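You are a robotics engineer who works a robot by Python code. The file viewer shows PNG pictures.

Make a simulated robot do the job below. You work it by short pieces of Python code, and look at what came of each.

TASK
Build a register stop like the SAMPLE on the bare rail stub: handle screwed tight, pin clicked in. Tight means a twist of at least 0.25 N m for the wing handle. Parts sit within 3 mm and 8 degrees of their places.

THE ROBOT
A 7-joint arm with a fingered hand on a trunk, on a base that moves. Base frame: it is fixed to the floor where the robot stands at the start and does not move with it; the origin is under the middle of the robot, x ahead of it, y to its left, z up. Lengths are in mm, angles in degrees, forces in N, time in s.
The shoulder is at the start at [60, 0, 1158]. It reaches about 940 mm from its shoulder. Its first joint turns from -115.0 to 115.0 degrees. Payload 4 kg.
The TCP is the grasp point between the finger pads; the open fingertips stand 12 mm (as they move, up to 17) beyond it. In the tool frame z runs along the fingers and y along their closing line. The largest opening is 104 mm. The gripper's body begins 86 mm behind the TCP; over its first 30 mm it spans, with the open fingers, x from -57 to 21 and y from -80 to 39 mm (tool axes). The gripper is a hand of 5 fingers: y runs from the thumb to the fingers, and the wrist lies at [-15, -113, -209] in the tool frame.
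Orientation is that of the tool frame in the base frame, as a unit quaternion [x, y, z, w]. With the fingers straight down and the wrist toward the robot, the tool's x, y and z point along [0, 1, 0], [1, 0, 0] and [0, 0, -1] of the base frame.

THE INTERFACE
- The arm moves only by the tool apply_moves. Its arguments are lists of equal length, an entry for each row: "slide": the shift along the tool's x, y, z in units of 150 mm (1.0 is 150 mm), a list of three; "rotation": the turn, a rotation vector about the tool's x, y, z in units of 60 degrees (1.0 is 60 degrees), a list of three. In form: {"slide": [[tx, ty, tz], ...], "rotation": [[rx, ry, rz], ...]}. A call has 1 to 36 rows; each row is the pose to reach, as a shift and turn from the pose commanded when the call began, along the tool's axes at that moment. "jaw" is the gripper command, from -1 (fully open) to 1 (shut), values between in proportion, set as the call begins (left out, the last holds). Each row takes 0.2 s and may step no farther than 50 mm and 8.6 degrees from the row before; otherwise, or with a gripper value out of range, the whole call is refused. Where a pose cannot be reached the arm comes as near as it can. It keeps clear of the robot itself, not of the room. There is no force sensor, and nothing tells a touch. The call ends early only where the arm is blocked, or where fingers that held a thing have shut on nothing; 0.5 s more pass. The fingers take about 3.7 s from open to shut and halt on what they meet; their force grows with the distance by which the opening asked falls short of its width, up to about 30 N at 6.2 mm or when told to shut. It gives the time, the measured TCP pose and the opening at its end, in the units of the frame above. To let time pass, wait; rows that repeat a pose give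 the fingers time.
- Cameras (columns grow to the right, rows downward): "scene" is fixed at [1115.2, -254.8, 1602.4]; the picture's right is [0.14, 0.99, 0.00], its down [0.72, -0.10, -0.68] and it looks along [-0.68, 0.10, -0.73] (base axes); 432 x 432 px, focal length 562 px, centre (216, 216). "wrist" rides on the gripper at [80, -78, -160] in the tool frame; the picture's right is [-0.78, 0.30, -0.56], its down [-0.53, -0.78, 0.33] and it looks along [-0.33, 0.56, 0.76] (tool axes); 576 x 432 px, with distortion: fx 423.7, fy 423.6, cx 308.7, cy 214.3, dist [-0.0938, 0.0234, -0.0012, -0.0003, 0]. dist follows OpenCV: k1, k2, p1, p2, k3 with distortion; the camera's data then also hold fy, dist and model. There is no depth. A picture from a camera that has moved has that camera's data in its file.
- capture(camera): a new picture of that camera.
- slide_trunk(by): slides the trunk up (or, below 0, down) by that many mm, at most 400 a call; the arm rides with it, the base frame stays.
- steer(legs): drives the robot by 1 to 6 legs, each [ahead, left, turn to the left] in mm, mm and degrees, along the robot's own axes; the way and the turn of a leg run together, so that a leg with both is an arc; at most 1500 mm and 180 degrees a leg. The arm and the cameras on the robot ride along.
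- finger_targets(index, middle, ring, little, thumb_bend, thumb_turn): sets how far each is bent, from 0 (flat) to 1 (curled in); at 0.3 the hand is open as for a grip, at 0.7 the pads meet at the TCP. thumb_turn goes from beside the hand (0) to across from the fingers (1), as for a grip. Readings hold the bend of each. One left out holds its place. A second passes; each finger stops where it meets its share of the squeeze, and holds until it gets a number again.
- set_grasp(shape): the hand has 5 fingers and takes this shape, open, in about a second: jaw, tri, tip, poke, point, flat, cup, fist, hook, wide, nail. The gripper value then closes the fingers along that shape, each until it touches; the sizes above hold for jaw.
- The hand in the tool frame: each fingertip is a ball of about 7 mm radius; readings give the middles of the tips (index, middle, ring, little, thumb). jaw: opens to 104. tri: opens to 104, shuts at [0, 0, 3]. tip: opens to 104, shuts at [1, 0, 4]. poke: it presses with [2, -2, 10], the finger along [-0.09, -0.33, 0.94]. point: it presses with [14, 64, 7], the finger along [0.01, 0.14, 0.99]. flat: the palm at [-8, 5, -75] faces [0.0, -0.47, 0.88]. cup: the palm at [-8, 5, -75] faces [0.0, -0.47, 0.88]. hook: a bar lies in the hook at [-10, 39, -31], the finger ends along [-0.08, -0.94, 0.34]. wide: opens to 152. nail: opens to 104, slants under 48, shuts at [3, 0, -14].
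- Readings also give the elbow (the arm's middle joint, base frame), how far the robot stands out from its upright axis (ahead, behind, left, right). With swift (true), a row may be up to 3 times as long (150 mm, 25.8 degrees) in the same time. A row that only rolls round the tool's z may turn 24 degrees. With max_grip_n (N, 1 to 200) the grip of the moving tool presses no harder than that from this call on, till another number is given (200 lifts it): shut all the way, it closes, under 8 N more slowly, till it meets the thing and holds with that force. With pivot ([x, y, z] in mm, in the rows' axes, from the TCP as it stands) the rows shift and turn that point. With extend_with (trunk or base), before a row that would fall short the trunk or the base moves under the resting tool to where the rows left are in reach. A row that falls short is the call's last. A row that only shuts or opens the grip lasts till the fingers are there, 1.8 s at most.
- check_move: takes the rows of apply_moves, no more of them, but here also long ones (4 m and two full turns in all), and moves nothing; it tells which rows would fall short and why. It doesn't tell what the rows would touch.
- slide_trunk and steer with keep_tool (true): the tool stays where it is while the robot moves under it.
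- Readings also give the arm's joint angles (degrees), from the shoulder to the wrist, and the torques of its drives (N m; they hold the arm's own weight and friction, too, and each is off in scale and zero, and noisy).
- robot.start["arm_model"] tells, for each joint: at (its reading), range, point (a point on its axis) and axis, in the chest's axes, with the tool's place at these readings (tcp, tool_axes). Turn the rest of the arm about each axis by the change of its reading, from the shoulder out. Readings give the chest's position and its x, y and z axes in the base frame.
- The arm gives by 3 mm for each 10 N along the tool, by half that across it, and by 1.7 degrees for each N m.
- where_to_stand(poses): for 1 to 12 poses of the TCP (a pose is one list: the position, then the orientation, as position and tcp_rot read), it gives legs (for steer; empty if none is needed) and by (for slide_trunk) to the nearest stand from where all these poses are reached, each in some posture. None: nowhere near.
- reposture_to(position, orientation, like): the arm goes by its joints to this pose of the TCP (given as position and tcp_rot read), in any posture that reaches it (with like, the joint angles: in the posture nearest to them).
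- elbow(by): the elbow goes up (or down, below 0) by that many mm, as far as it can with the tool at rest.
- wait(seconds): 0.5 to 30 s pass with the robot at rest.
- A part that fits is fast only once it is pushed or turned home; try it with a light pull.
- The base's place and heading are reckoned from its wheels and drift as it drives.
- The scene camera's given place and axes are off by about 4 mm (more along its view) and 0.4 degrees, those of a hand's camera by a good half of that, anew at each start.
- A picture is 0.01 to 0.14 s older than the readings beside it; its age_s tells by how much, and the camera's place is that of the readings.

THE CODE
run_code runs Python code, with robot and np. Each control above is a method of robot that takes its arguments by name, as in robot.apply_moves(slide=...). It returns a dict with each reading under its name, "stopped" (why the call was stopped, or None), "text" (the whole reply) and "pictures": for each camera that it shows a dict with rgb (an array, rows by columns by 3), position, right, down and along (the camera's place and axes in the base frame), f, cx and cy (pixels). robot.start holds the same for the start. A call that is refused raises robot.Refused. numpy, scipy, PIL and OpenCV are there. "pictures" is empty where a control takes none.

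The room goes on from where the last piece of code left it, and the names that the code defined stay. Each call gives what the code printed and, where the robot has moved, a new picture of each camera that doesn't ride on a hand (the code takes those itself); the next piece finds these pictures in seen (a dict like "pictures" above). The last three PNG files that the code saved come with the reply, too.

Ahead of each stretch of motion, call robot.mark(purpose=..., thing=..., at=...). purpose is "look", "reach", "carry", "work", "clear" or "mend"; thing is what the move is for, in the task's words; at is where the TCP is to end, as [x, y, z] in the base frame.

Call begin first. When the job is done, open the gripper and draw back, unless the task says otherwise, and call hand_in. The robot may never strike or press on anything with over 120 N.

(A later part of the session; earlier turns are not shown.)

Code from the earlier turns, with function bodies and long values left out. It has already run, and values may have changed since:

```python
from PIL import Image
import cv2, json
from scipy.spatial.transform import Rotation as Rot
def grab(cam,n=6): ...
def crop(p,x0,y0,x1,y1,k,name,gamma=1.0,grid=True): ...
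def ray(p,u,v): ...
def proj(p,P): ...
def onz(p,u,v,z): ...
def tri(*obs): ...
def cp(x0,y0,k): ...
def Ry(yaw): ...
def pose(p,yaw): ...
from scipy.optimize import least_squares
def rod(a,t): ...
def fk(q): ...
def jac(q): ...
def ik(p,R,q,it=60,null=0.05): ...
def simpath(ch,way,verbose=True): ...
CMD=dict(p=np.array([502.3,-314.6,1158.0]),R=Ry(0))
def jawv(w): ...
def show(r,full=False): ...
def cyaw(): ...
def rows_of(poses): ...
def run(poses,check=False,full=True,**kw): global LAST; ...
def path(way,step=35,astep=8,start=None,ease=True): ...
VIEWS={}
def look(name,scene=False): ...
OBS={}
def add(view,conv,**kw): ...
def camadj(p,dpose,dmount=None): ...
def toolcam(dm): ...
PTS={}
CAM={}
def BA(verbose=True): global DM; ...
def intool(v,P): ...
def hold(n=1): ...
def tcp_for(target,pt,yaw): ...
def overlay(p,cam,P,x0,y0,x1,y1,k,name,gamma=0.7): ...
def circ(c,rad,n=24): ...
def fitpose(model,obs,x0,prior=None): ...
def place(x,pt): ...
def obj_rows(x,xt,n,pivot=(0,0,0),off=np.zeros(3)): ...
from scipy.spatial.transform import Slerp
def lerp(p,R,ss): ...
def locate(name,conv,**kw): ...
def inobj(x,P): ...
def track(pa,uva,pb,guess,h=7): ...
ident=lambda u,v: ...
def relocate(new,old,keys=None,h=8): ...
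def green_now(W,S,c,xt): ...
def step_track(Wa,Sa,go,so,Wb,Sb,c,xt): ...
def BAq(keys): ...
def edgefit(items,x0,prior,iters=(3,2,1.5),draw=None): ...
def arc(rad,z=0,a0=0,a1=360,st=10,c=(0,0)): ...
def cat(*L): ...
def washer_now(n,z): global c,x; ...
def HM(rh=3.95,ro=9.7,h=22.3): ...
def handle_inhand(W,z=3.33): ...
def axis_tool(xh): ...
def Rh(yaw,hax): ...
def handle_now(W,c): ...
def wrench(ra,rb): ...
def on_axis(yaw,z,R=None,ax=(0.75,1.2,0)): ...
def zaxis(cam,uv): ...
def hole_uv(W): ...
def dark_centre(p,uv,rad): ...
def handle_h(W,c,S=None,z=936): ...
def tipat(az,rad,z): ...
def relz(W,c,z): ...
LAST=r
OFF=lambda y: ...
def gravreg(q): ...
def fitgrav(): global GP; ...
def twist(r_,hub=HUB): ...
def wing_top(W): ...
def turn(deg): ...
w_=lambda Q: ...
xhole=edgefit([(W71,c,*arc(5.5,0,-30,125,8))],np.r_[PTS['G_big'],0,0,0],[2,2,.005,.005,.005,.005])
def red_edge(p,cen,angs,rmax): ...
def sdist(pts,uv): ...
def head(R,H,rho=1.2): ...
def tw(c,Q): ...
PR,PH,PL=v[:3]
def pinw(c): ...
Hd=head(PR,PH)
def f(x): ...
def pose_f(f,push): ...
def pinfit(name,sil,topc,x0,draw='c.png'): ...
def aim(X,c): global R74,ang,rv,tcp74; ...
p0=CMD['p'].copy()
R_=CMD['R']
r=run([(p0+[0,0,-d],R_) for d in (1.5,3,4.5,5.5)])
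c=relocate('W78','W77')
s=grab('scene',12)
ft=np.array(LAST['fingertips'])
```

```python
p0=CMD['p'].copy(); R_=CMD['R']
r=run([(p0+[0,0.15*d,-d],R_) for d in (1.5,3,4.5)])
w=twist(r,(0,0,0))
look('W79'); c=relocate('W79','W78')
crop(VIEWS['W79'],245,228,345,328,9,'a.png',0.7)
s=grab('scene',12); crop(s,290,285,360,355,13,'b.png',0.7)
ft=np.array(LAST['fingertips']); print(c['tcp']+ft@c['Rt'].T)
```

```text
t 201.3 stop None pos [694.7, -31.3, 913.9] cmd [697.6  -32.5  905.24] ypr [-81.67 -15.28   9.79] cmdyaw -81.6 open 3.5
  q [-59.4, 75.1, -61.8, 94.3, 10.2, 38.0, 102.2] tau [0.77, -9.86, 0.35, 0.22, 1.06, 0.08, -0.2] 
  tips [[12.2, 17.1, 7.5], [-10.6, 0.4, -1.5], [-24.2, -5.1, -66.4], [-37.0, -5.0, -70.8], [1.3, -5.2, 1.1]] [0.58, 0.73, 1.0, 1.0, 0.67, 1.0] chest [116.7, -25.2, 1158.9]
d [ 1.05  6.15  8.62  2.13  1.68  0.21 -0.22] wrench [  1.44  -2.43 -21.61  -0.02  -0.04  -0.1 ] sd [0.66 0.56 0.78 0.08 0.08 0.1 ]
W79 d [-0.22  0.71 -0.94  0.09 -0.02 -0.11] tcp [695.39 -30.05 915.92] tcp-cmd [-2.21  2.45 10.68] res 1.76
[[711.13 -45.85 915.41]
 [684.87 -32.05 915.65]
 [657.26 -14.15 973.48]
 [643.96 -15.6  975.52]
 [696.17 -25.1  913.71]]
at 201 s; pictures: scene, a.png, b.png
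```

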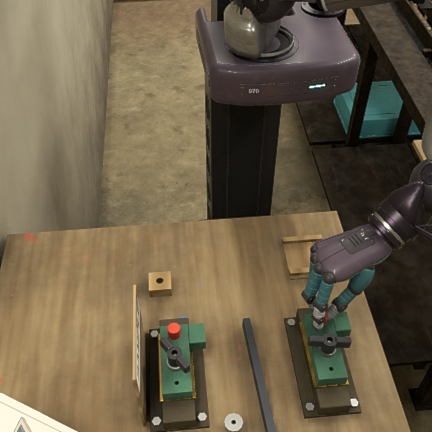

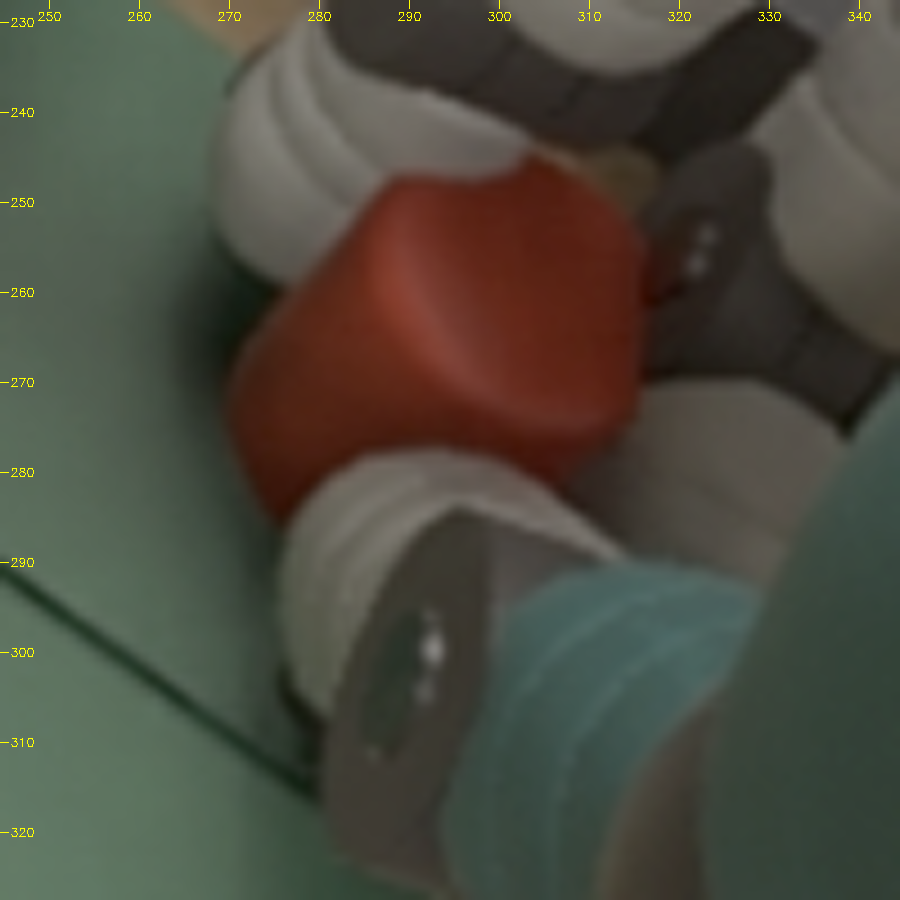

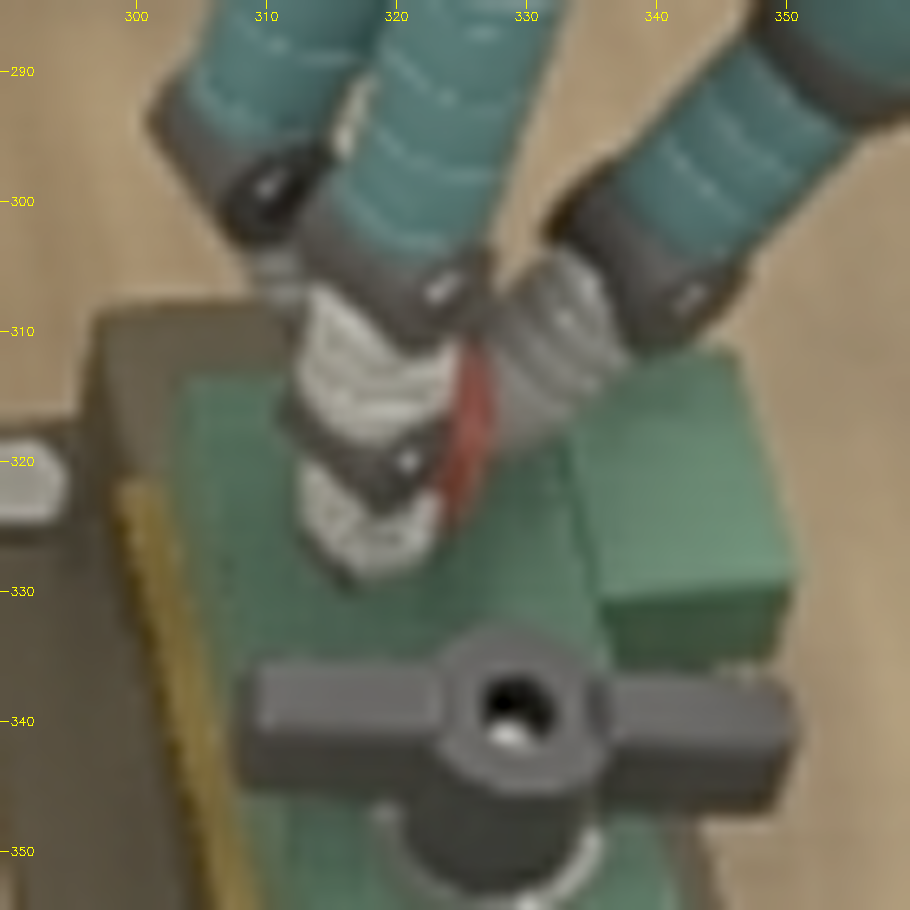

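```python
def rimfit(name,z0):
    c=CAM[name]; p=VIEWS[name]
    # local correction: the block's own points
    cb=proj(c,[699.65,-39.6,z0-PH+3])[0]; ct=proj(c,[699.65,-39.6,z0])[0]
    e1=red_edge(p,cb,np.arange(140,200,6),30); e2=red_edge(p,ct,np.arange(-72,-35,6),26); e3=red_edge(p,ct,np.arange(45,70,6),26)
    pp=np.vstack([e1,e2,e3])
    f=lambda x:np.r_[sdist(pp,proj(c,Hd+x[:3]))/0.4,(x[:2]-xhole[:2])/0.25]
    so=least_squares(f,[699.6,-39.6,z0],loss='soft_l1'); print(name,so.x,so.fun[:-2]*0.4); return so.x,pp
for n,z in (('W77',925),('W78',922.5),('W79',922.5)): x_,pp=rimfit(n,z)
overlay(VIEWS['W79'],c,np.vstack([arc(PR,0)[0]+x_,arc(PR,-PH)[0]+x_]),245,228,345,328,9,'a.png')
im=np.array(Image.open('a.png'))
for u,v in pp: cv2.circle(im,(int((u-245+.5)*9),int((v-228+.5)*9)),2,(0,255,255),-1)
Image.fromarray(im).save('a.png')
Image.fromarray(cv2.resize(VIEWS['W79']['rgb'].astype(np.uint8),None,fx=1.8,fy=1.8,interpolation=cv2.INTER_CUBIC)).save('b.png')
print({k:PTS[k] for k in PTS if k.startswith(('S_','G_'))})
for n in ('W71','W72','W76','W77','W78','W79'):
    print(n,{k:(proj(CAM[n],PTS[k])[0]-OBS[k][n]).round(1).tolist() for k in PTS if n in OBS.get(k,{}) and not k.startswith('S_')})
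```

```text
W77 [699.92 -39.55 925.07] [-6.31  0.05  0.68 -0.01  0.84  0.29  0.5  -0.16 -0.09  0.57 -0.15 -0.09
  0.02  0.44  0.41  0.2   0.2  -0.82  0.06  0.55  0.27  0.12]
W78 [700.04 -39.66 922.85] [-10.67   0.23   0.33   0.18   0.     0.2    0.26  -0.38   0.5   -0.71
  -0.11   0.26   0.09   0.04   0.11  -0.18   0.14  -0.42   0.25   0.13
   0.04  -0.28]
W79 [699.69 -39.67 922.14] [-9.21  0.08 -0.15 -0.21  0.19 -0.02  0.04  0.44  0.39 -0.15 -0.27 -0.14
  0.04 -0.07 -0.03  0.12  0.21 -0.39 -0.05  0.69  0.5  -0.21]
{'S_pin': array([ 689.12, -249.18,  920.93]), 'S_handle': array([ 735.24, -251.81,  934.21]), 'S_b1': array([ 655.66, -279.07,  859.33]), 'S_b2': array([ 791.42, -285.95,  859.57]), 'S_b3': array([ 794.72, -223.96,  859.68]), 'S_g4': array([ 675.97, -205.62,  902.02]), 'S_g5': array([ 706.84, -207.45,  902.98]), 'S_b4': array([ 658.94, -217.09,  859.6 ]), 'S_small': array([ 763.17, -253.45,  903.7 ]), 'G_big': array([699.92, -39.59, 903.32]), 'G_c1': array([682.67, -58.91, 904.07]), 'G_c4': array([687.29,   4.21, 903.05]), 'G_small': array([773.67, -44.27, 903.51]), 'G_c2': array([786.03, -64.73, 903.69]), 'G_c3': array([788.66, -25.08, 903.67])}
W71 {'spacer': [0.1, 0.2], 'rail_c4': [-0.5, 0.7], 'bolt4': [0.2, 0.0], 'rail_c3': [-0.5, -1.6], 'G_small': [0.1, 0.1], 'G_c2': [0.1, 0.2], 'G_c3': [0.4, 0.6]}
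W72 {'spacer': [0.1, 0.2], 'rail_c4': [-0.6, 0.9], 'bolt4': [0.3, 0.1], 'rail_c3': [-0.6, -1.6], 'G_small': [0.2, -0.0], 'G_c2': [0.2, -0.0], 'G_c3': [0.5, 0.7]}
W76 {'spacer': [0.1, 0.3], 'rail_c4': [-0.2, 0.8], 'bolt4': [0.7, 0.2], 'rail_c3': [-0.7, -1.6], 'G_small': [0.3, 0.1], 'G_c3': [-0.1, 0.7]}
W77 {'spacer': [-0.0, 0.3], 'rail_c4': [-0.1, 0.7], 'bolt4': [0.6, 0.2], 'rail_c3': [-0.8, -1.6], 'G_small': [0.3, 0.0], 'G_c3': [-0.0, 0.6]}
W78 {'spacer': [-0.0, 0.3], 'rail_c4': [-0.0, 0.8], 'bolt4': [0.7, 0.3], 'rail_c3': [-0.9, -1.7], 'G_small': [0.4, 0.0], 'G_c3': [-0.2, 0.6]}
W79 {'spacer': [0.0, 0.4], 'rail_c4': [-0.0, 0.9], 'bolt4': [0.7, 0.3], 'rail_c3': [-0.8, -1.8], 'G_small': [0.4, 0.0], 'G_c3': [-0.3, 0.6]}
at 201 s; pictures: a.png, b.png
```

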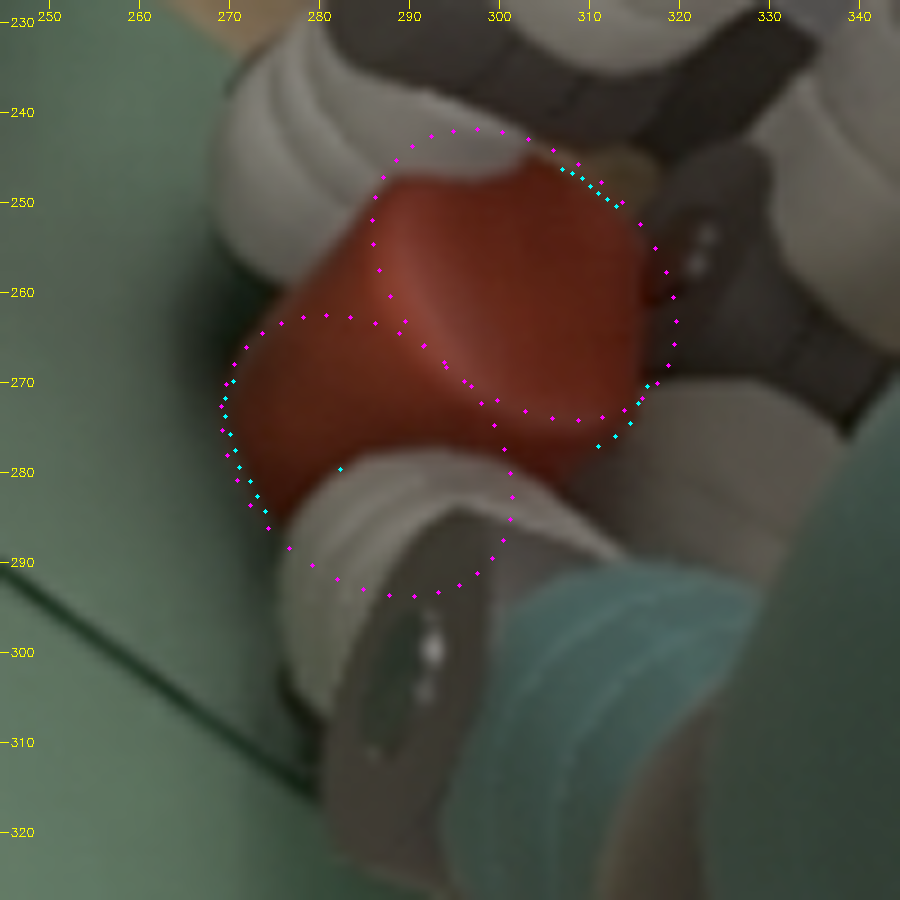

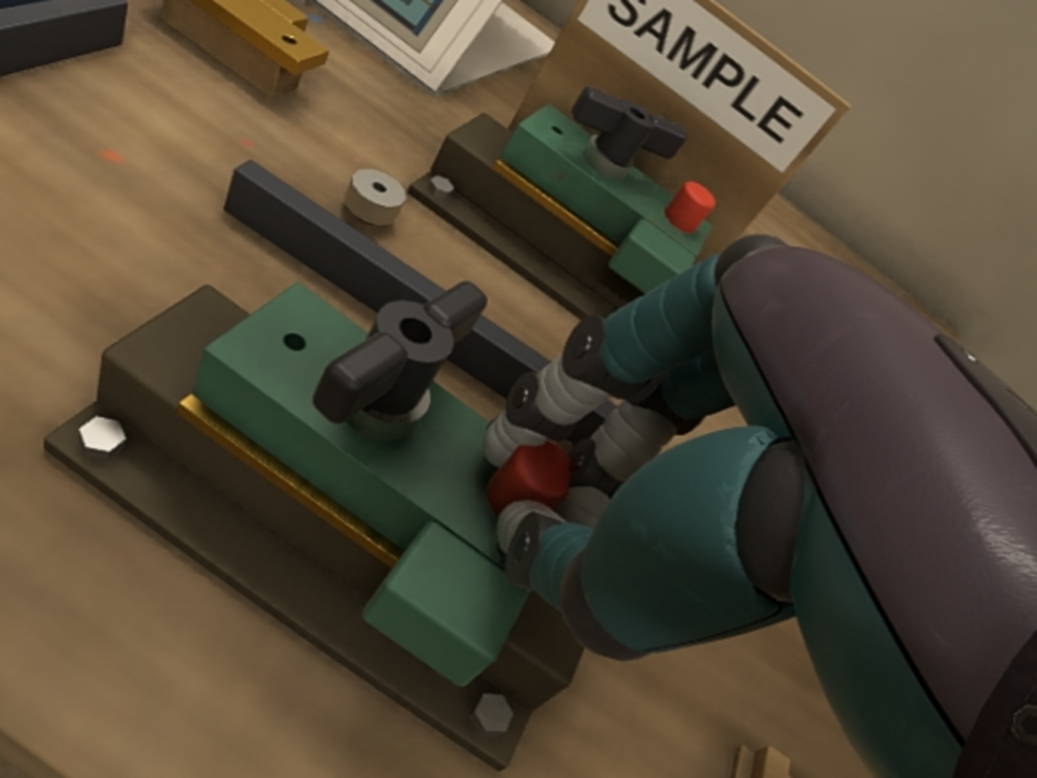

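```python
def silfit(items,x0,free=False):
    data=[]
    for p,c_ in items:
        cen=proj(c_,np.array(x0)-[0,0,9])[0]
        if not(25<cen[0]<p['rgb'].shape[1]-25 and 25<cen[1]<407): continue
        uv=proj(c_,Hd+x0); rm=np.linalg.norm(uv-cen,axis=1).max()+5
        try: e=red_edge(p,cen,np.arange(0,360,10),rm)
        except Exception: continue
        ok=np.abs(sdist(e,uv))<2.5
        if ok.sum()>28: data.append((c_,e[ok]))
    f=lambda x:np.concatenate([sdist(e,proj(c_,(head(x[3],x[4]) if free else Hd)+x[:3]))/0.4 for c_,e in data])
    so=least_squares(f,np.r_[x0,PR,PH] if free else x0,loss='soft_l1'); print(len(data),so.x,np.sqrt(np.diag(np.linalg.inv(so.jac.T@so.jac))),0.4*so.fun.std()); return so.x
names=[n for n in CAM if n.startswith('W') and n in VIEWS]
items=[(VIEWS[n],CAM[n]) for n in names]+[(s,CAM['S'])]*3
silfit(items,PTS['S_pin']); silfit(items,PTS['S_pin'],True)
items=[(VIEWS[n],CAM[n]) for n in ('W71','W72','W75','W77','W79')]+[(s,CAM['S'])]*3
silfit(items,PTS['S_pin']); silfit(items,PTS['S_pin'],True)
crop(VIEWS['W79'],350,85,420,155,13,'a.png',0.7)
```

```text
30 [ 689.08 -249.55  921.52] [0.02 0.03 0.03] 0.2988431673966568
30 [ 689.08 -249.55  921.5     8.85   18.29] [0.02 0.03 0.04 0.02 0.05] 0.2995176482924633
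8 [ 689.07 -249.46  921.6 ] [0.04 0.07 0.06] 0.17773990000110457
8 [ 689.07 -249.45  921.6     8.84   18.34] [0.04 0.07 0.08 0.04 0.11] 0.17578067569120845
at 201 s; pictures: a.png
```

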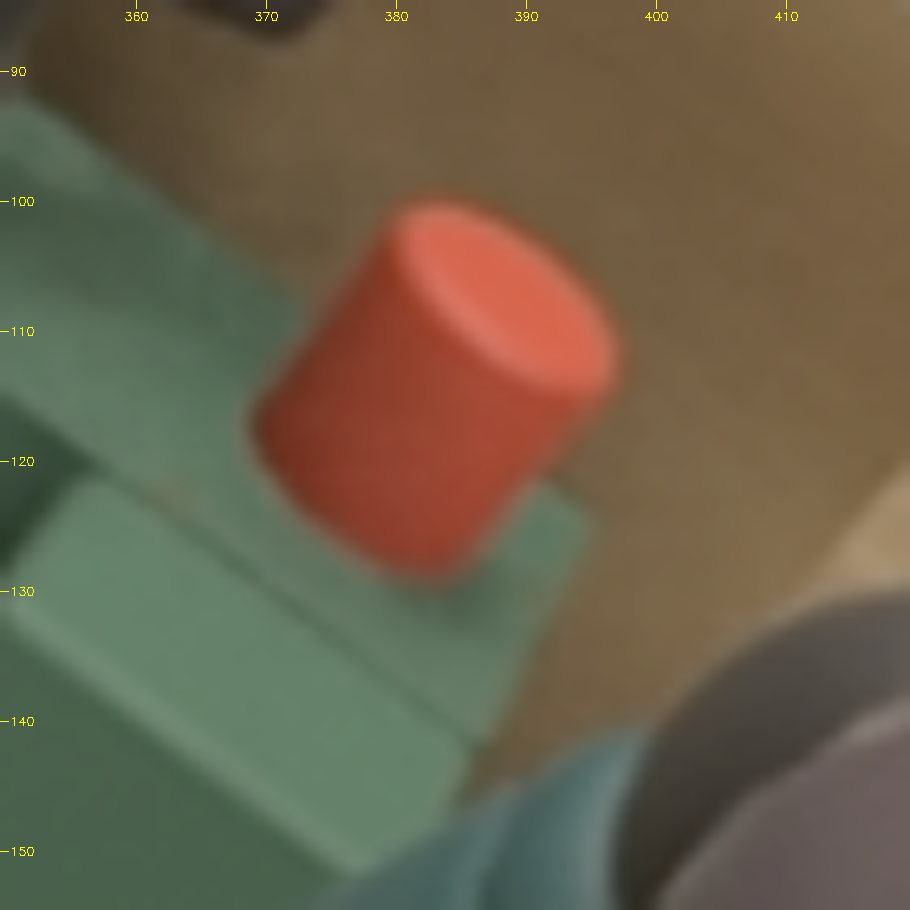

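```python
p0=CMD['p'].copy(); R_=CMD['R']
r=run([(p0+[0,0.1*d,-d],R_) for d in (1.5,3,4.5)])
w=twist(r,(0,0,0))
look('W80'); c=relocate('W80','W79')
crop(VIEWS['W80'],245,228,345,328,9,'a.png',0.7)
s=grab('scene',12); crop(s,290,285,360,355,13,'b.png',0.7)
ft=np.array(LAST['fingertips']); print(c['tcp']+ft@c['Rt'].T)
x_,pp=rimfit('W80',922)
```

```text
t 202.1 stop None pos [693.0, -30.2, 916.2] cmd [697.6  -32.05 900.74] ypr [-81.6  -15.42  10.01] cmdyaw -81.6 open 3.9
  q [-59.4, 75.3, -61.7, 94.2, 10.2, 38.0, 102.4] tau [1.13, -7.72, 3.7, 0.08, 1.77, 0.06, -0.31] 
  tips [[11.6, 17.7, 7.0], [-10.6, 0.4, -1.5], [-24.2, -5.1, -66.4], [-37.0, -5.0, -70.8], [0.9, -4.5, 0.3]] [0.58, 0.73, 1.0, 1.0, 0.67, 1.0] chest [114.0, -26.1, 1158.4]
d [ 1.41  8.31 11.97  1.96  2.39  0.19 -0.33] wrench [  2.61  -2.64 -29.85  -0.03  -0.01  -0.16] sd [0.66 0.56 0.78 0.08 0.08 0.1 ]
W80 d [-0.33  0.38 -0.39  0.1  -0.02 -0.12] tcp [695.22 -29.17 915.46] tcp-cmd [-2.38  2.87 14.72] res 1.8
[[710.36 -45.54 915.53]
 [684.7  -31.18 915.18]
 [656.98 -13.23 972.94]
 [643.67 -14.69 974.95]
 [695.54 -24.78 914.12]]
W80 [699.6  -39.61 921.9 ] [-9.53  0.17 -0.05  0.09  0.2  -0.02  0.54  0.04 -0.24  0.19 -0.08 -0.34
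  0.02  0.1  -0.08  0.16  0.44 -0.11 -0.21  0.53 -0.13  0.87]
at 202 s; pictures: scene, a.png, b.png
```

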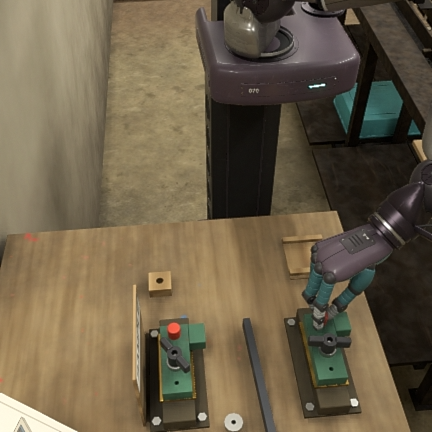

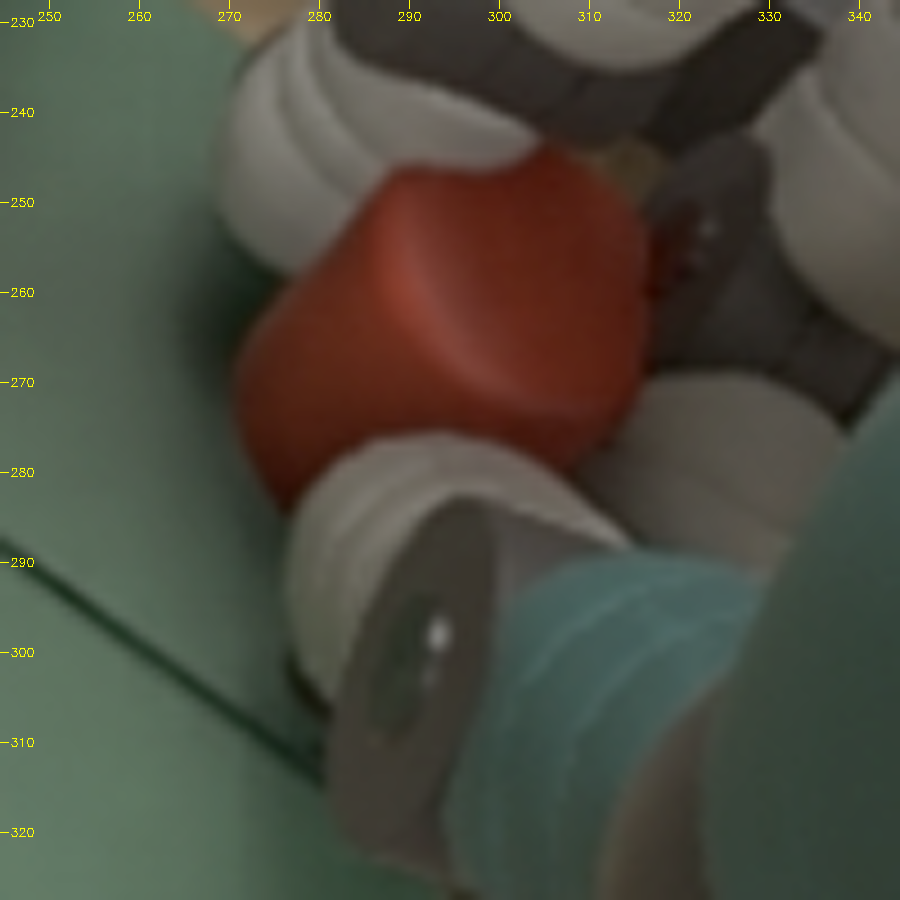

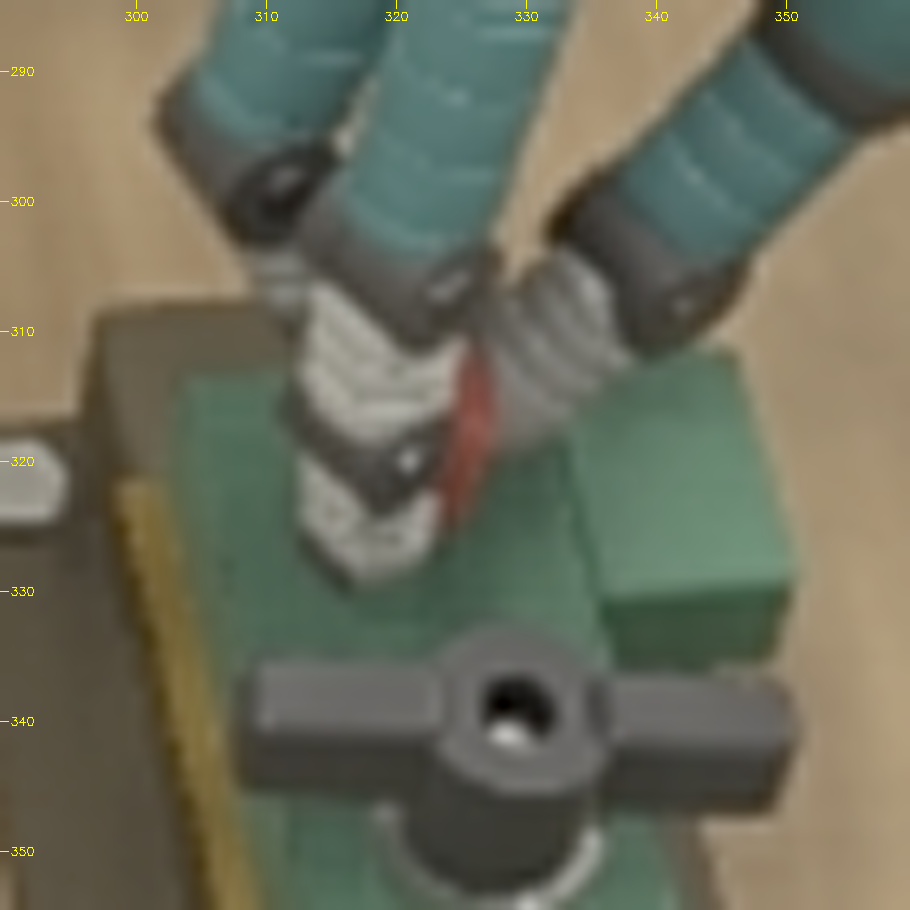

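```python
robot.mark(purpose='work',thing='pin',at=[696,-31,917.5])
R_=CMD['R']
r=run(lerp([697.6,-33.4,918.3],R_,[0.3,0.6,0.8,0.92,1.0]))
w=twist(r,(0,0,0))
look('W81'); c=relocate('W81','W80')
crop(VIEWS['W81'],245,228,345,328,9,'a.png',0.7)
s=grab('scene',12); crop(s,290,285,360,355,13,'b.png',0.7)
ft=np.array(LAST['fingertips']); print(c['tcp']+ft@c['Rt'].T)
x_,pp=rimfit('W81',922)
```

```text
t 203.3 stop None pos [695.8, -31.4, 916.2] cmd [697.6 -33.4 918.3] ypr [-81.48 -14.8    9.45] cmdyaw -81.6 open 2.6
  q [-59.2, 74.3, -61.7, 94.7, 10.1, 38.0, 101.4] tau [-0.13, -16.73, -10.67, -1.45, -1.3, 0.01, 0.1] 
  tips [[12.6, 16.7, 6.6], [-9.5, -1.3, -1.2], [-24.2, -5.1, -66.4], [-37.0, -5.0, -70.8], [0.5, -6.1, 0.1]] [0.59, 0.73, 1.0, 1.0, 0.68, 1.0] chest [117.5, -26.3, 1158.6]
d [ 0.15 -0.79 -2.44  0.54 -0.69  0.15  0.08] wrench [-1.01 -0.99  5.61 -0.02 -0.03  0.04] sd [0.65 0.56 0.79 0.08 0.08 0.09]
W81 d [ 0.41  1.38  0.13  0.02 -0.1  -0.09] tcp [695.87 -31.14 917.  ] tcp-cmd [-1.73  2.26 -1.3 ] res 1.86
[[711.75 -46.29 917.05]
 [686.24 -31.38 916.29]
 [658.37 -15.56 975.06]
 [645.09 -17.01 977.23]
 [695.53 -25.24 915.41]]
W81 [700.06 -39.76 922.16] [-14.44   0.11   0.12  -0.02   0.11  -0.09   0.18  -0.05  -0.25   0.03
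  -0.15  -0.14  -0.02   0.33  -0.08  -0.06   0.08  -1.1   -0.56  -0.
   0.4    0.08]
at 203 s; pictures: scene, a.png, b.png
```

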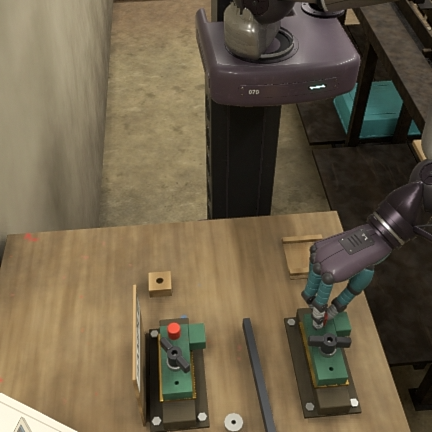

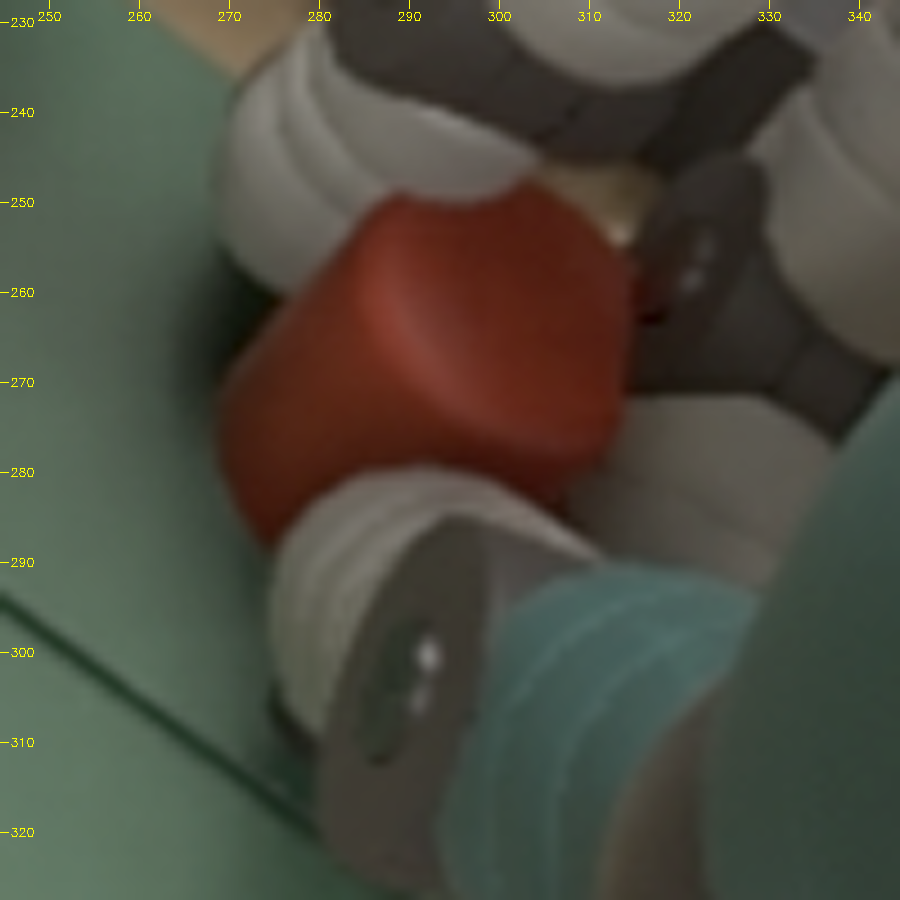

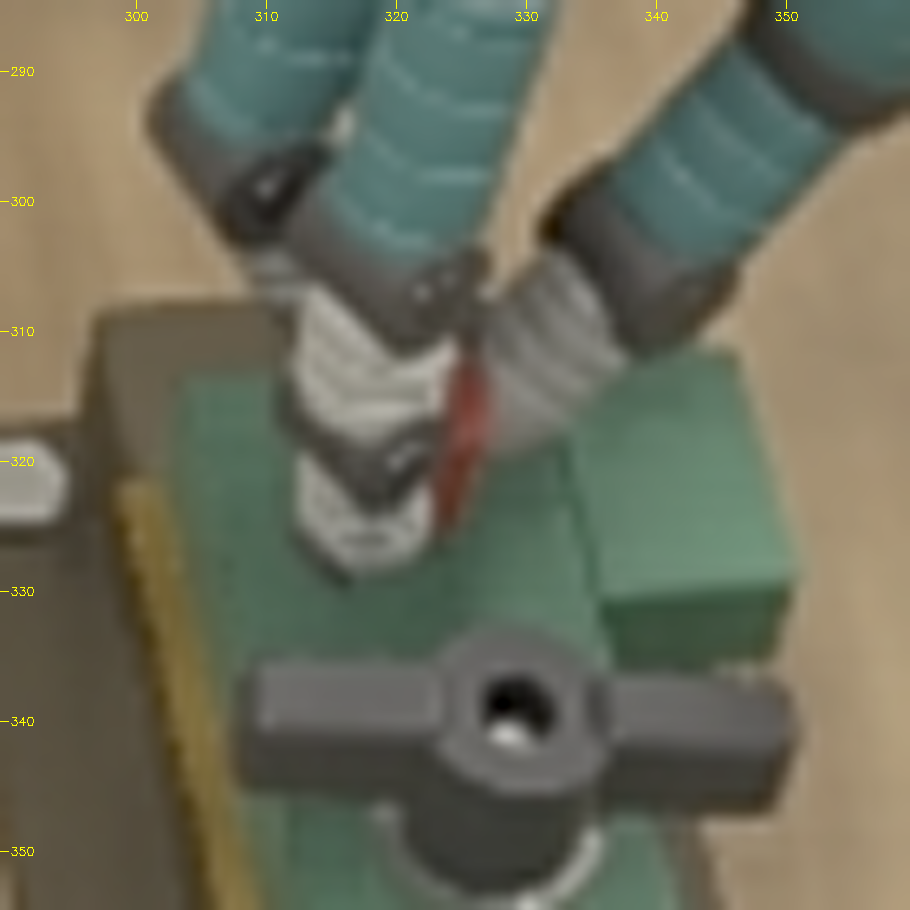

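```python
robot.mark(purpose='clear',thing='pin',at=[660,-30,1040])
r=robot.finger_targets(index=0.55,middle=0.60,thumb_bend=0.645); LAST=r; show(r,True)
w=twist(r,(0,0,0))
look('W82'); c=relocate('W82','W81')
crop(VIEWS['W82'],245,218,355,328,8,'a.png',0.7)
ft=np.array(LAST['fingertips']); print(c['tcp']+ft@c['Rt'].T)
x_,pp=rimfit('W82',922)
```

```text
t 204.6 stop None pos [694.2, -31.6, 919.6] cmd [697.6 -33.4 918.3] ypr [-81.63 -15.16   9.57] cmdyaw -81.6 open 21.4
  q [-59.4, 74.3, -62.0, 94.7, 10.0, 38.3, 101.5] tau [0.57, -15.33, -8.83, -2.73, -0.72, -0.64, 0.14] 
  tips [[11.5, 23.3, 7.0], [-10.6, 7.3, 2.2], [-24.2, -5.1, -66.4], [-37.0, -5.0, -70.8], [-0.3, -11.0, 0.5]] [0.55, 0.71, 1.0, 1.0, 0.64, 1.0] chest [116.4, -25.6, 1157.7]
d [ 0.85  0.59 -0.58 -0.73 -0.1  -0.5   0.12] wrench [ 3.35 -1.67 -1.2  -0.02  0.01 -0.04] sd [0.65 0.56 0.78 0.08 0.08 0.1 ]
W82 d [-0.61  0.1   0.67  0.06 -0.08 -0.06] tcp [694.7  -31.39 919.56] tcp-cmd [-2.9   2.01  1.26] res 1.86
[[710.47 -53.15 920.92]
 [685.88 -40.82 917.68]
 [657.03 -15.45 977.42]
 [643.74 -16.88 979.55]
 [693.01 -21.06 916.13]]
W82 [700.95 -39.97 922.63] [ 0.06 -0.14  0.4  -0.39  0.03  0.04 -0.27 -0.13 -0.36 -0.41 -0.29  0.11
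 -0.05  0.01 -0.31 -0.1  -0.06 -0.11 -0.09  0.04 -0.97 -0.65]
at 205 s; pictures: scene, a.png
```

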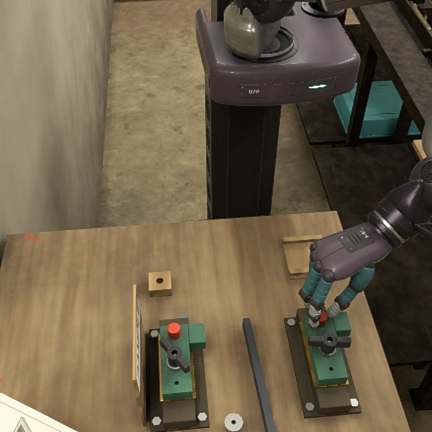

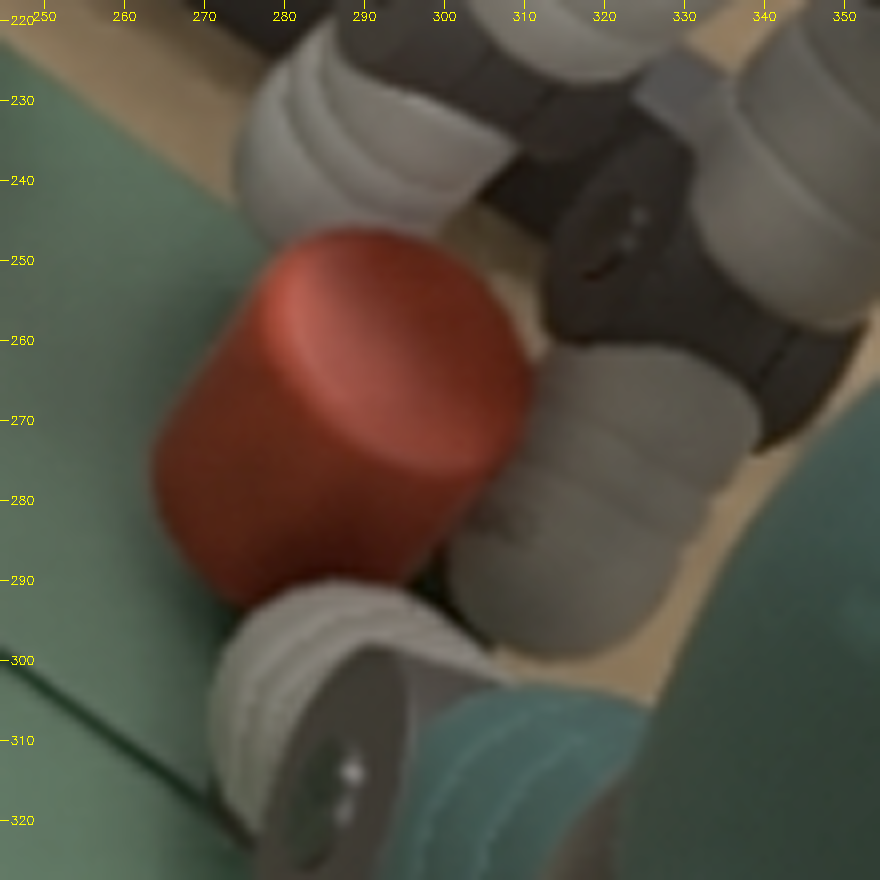

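```python
p0=CMD['p'].copy(); R_=CMD['R']; sl=Slerp([0,1],Rot.concatenate([R_,Ry(-80)]))
rows=[(p0+np.array(d),sl(f)) for d,f in (((-2.5,-0.5,0.3),0),((-5,-1,1.5),0),((-5.5,-1,7),0),((-6,-1,20),0.03),((-10,0,42),0.2),((-18,1,70),0.45),((-27,2,98),0.72),((-34,3,118),0.92),((-37,3,126),1))]
run(rows,check=True)
r=run(rows,jaw=jawv(36))
w=twist(r,(0,0,0))
look('W83'); c=relocate('W83','W71')
Image.fromarray(cv2.resize(VIEWS['W83']['rgb'].astype(np.uint8),None,fx=1.8,fy=1.8,interpolation=cv2.INTER_CUBIC)).save('a.png')
s=grab('scene',16); crop(s,120,270,380,432,4,'b.png',0.8)
```

```text
every row is in reach
fingertips at the last pose, as now bent (base frame): [[673.0, -50.0, 1038.0], [650.0, -38.0, 1043.0], [633.0, -29.0, 1111.0], [621.0, -31.0, 1116.0], [656.0, -17.0, 1044.0]]
t 206.8 stop None pos [657.6, -27.2, 1044.1] cmd [ 660.6  -30.4 1044.3] ypr [-80.13   0.01  -0.11] cmdyaw -80.0 open 35.0
  q [-56.2, 47.9, -63.6, 95.7, 6.1, 53.9, 81.1] tau [-0.46, -14.05, -6.89, -5.44, -0.76, -0.17, 0.02] 
  tips [[9.2, 25.5, 4.1], [-8.0, 25.6, 4.6], [-25.4, -7.6, -55.6], [-37.1, -8.4, -62.1], [0.5, -25.9, 3.2]] [0.56, 0.56, 0.95, 0.96, 0.57, 1.0] chest [117.7, -28.0, 1158.5]
d [-0.18 -0.65 -0.28 -0.08 -0.08  0.15 -0.05] wrench [-1.01  0.41  1.75  0.01 -0.    0.03] sd [0.56 0.5  0.84 0.07 0.08 0.06]
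lost bolt4 0.52
lost S_small 0.59
lost G_small 0.36
lost G_c2 0.93
W83 d [ 0.16 -0.93  0.64  0.07 -0.14 -0.05] tcp [ 659.78  -28.14 1044.86] tcp-cmd [-0.82  2.26  0.56] res 1.24
at 207 s; pictures: scene, a.png, b.png
```

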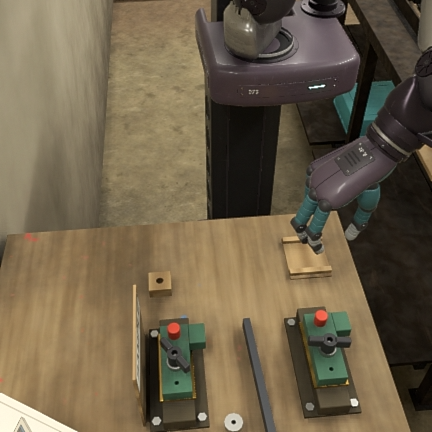

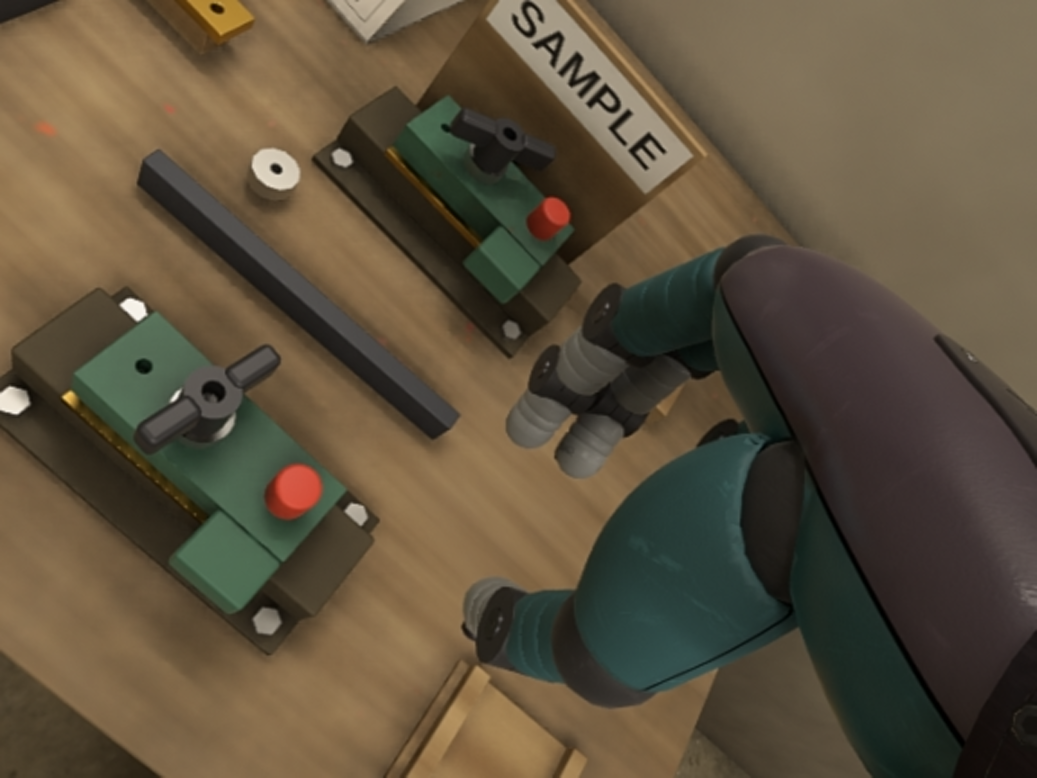

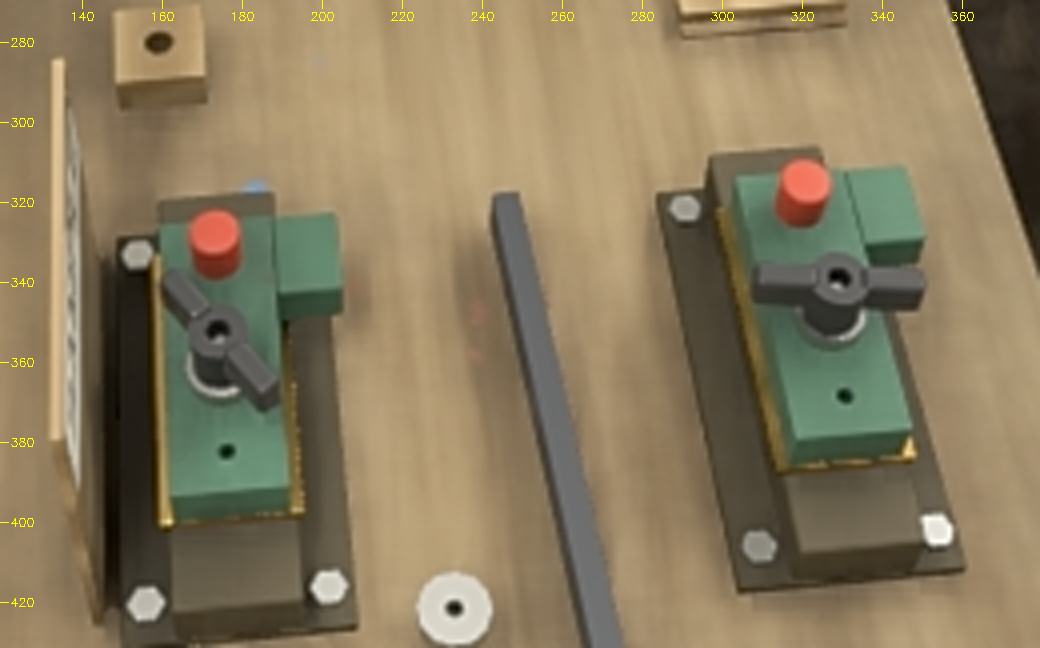

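```python
items=[(VIEWS['W83'],CAM['W83']),(s,CAM['S'])]
xo=silfit(items,np.array([699.7,-39.6,921.8])); xs=silfit(items,PTS['S_pin'])
for k in ('G_small','S_small','G_c3','G_c2'): print(k,proj(CAM['W83'],PTS[k]),proj(CAM['S'],PTS[k]))
P=np.vstack([arc(PR,0)[0]+xo,arc(PR,-PH)[0]+xo,[PTS[k] for k in ('G_small','G_c1','G_c2','G_c3','G_c4')]])
overlay(VIEWS['W83'],CAM['W83'],P,30,160,220,350,5,'a.png')
s0=robot.start['pictures']['scene']['rgb']
Image.fromarray(cv2.resize(np.hstack([s0[200:],s['rgb'][200:]]).astype(np.uint8),None,fx=1.8,fy=1.8,interpolation=cv2.INTER_CUBIC)).save('b.png')
crop(s,290,285,360,355,13,'c.png',0.7)
```

```text
2 [700.05 -39.48 922.53] [0.08 0.1  0.25] 0.25218781319195477
2 [ 688.83 -249.56  921.66] [0.09 0.13 0.18] 0.1892231718334139
G_small [[ 79.93 202.82]] [[330.74 368.4 ]]
S_small [[246.97  70.3 ]] [[176.18 382.49]]
G_c3 [[ 40.81 206.74]] [[347.82 376.53]]
G_c2 [[ 86.98 172.24]] [[318.56 378.78]]
at 207 s; pictures: a.png, b.png, c.png
```

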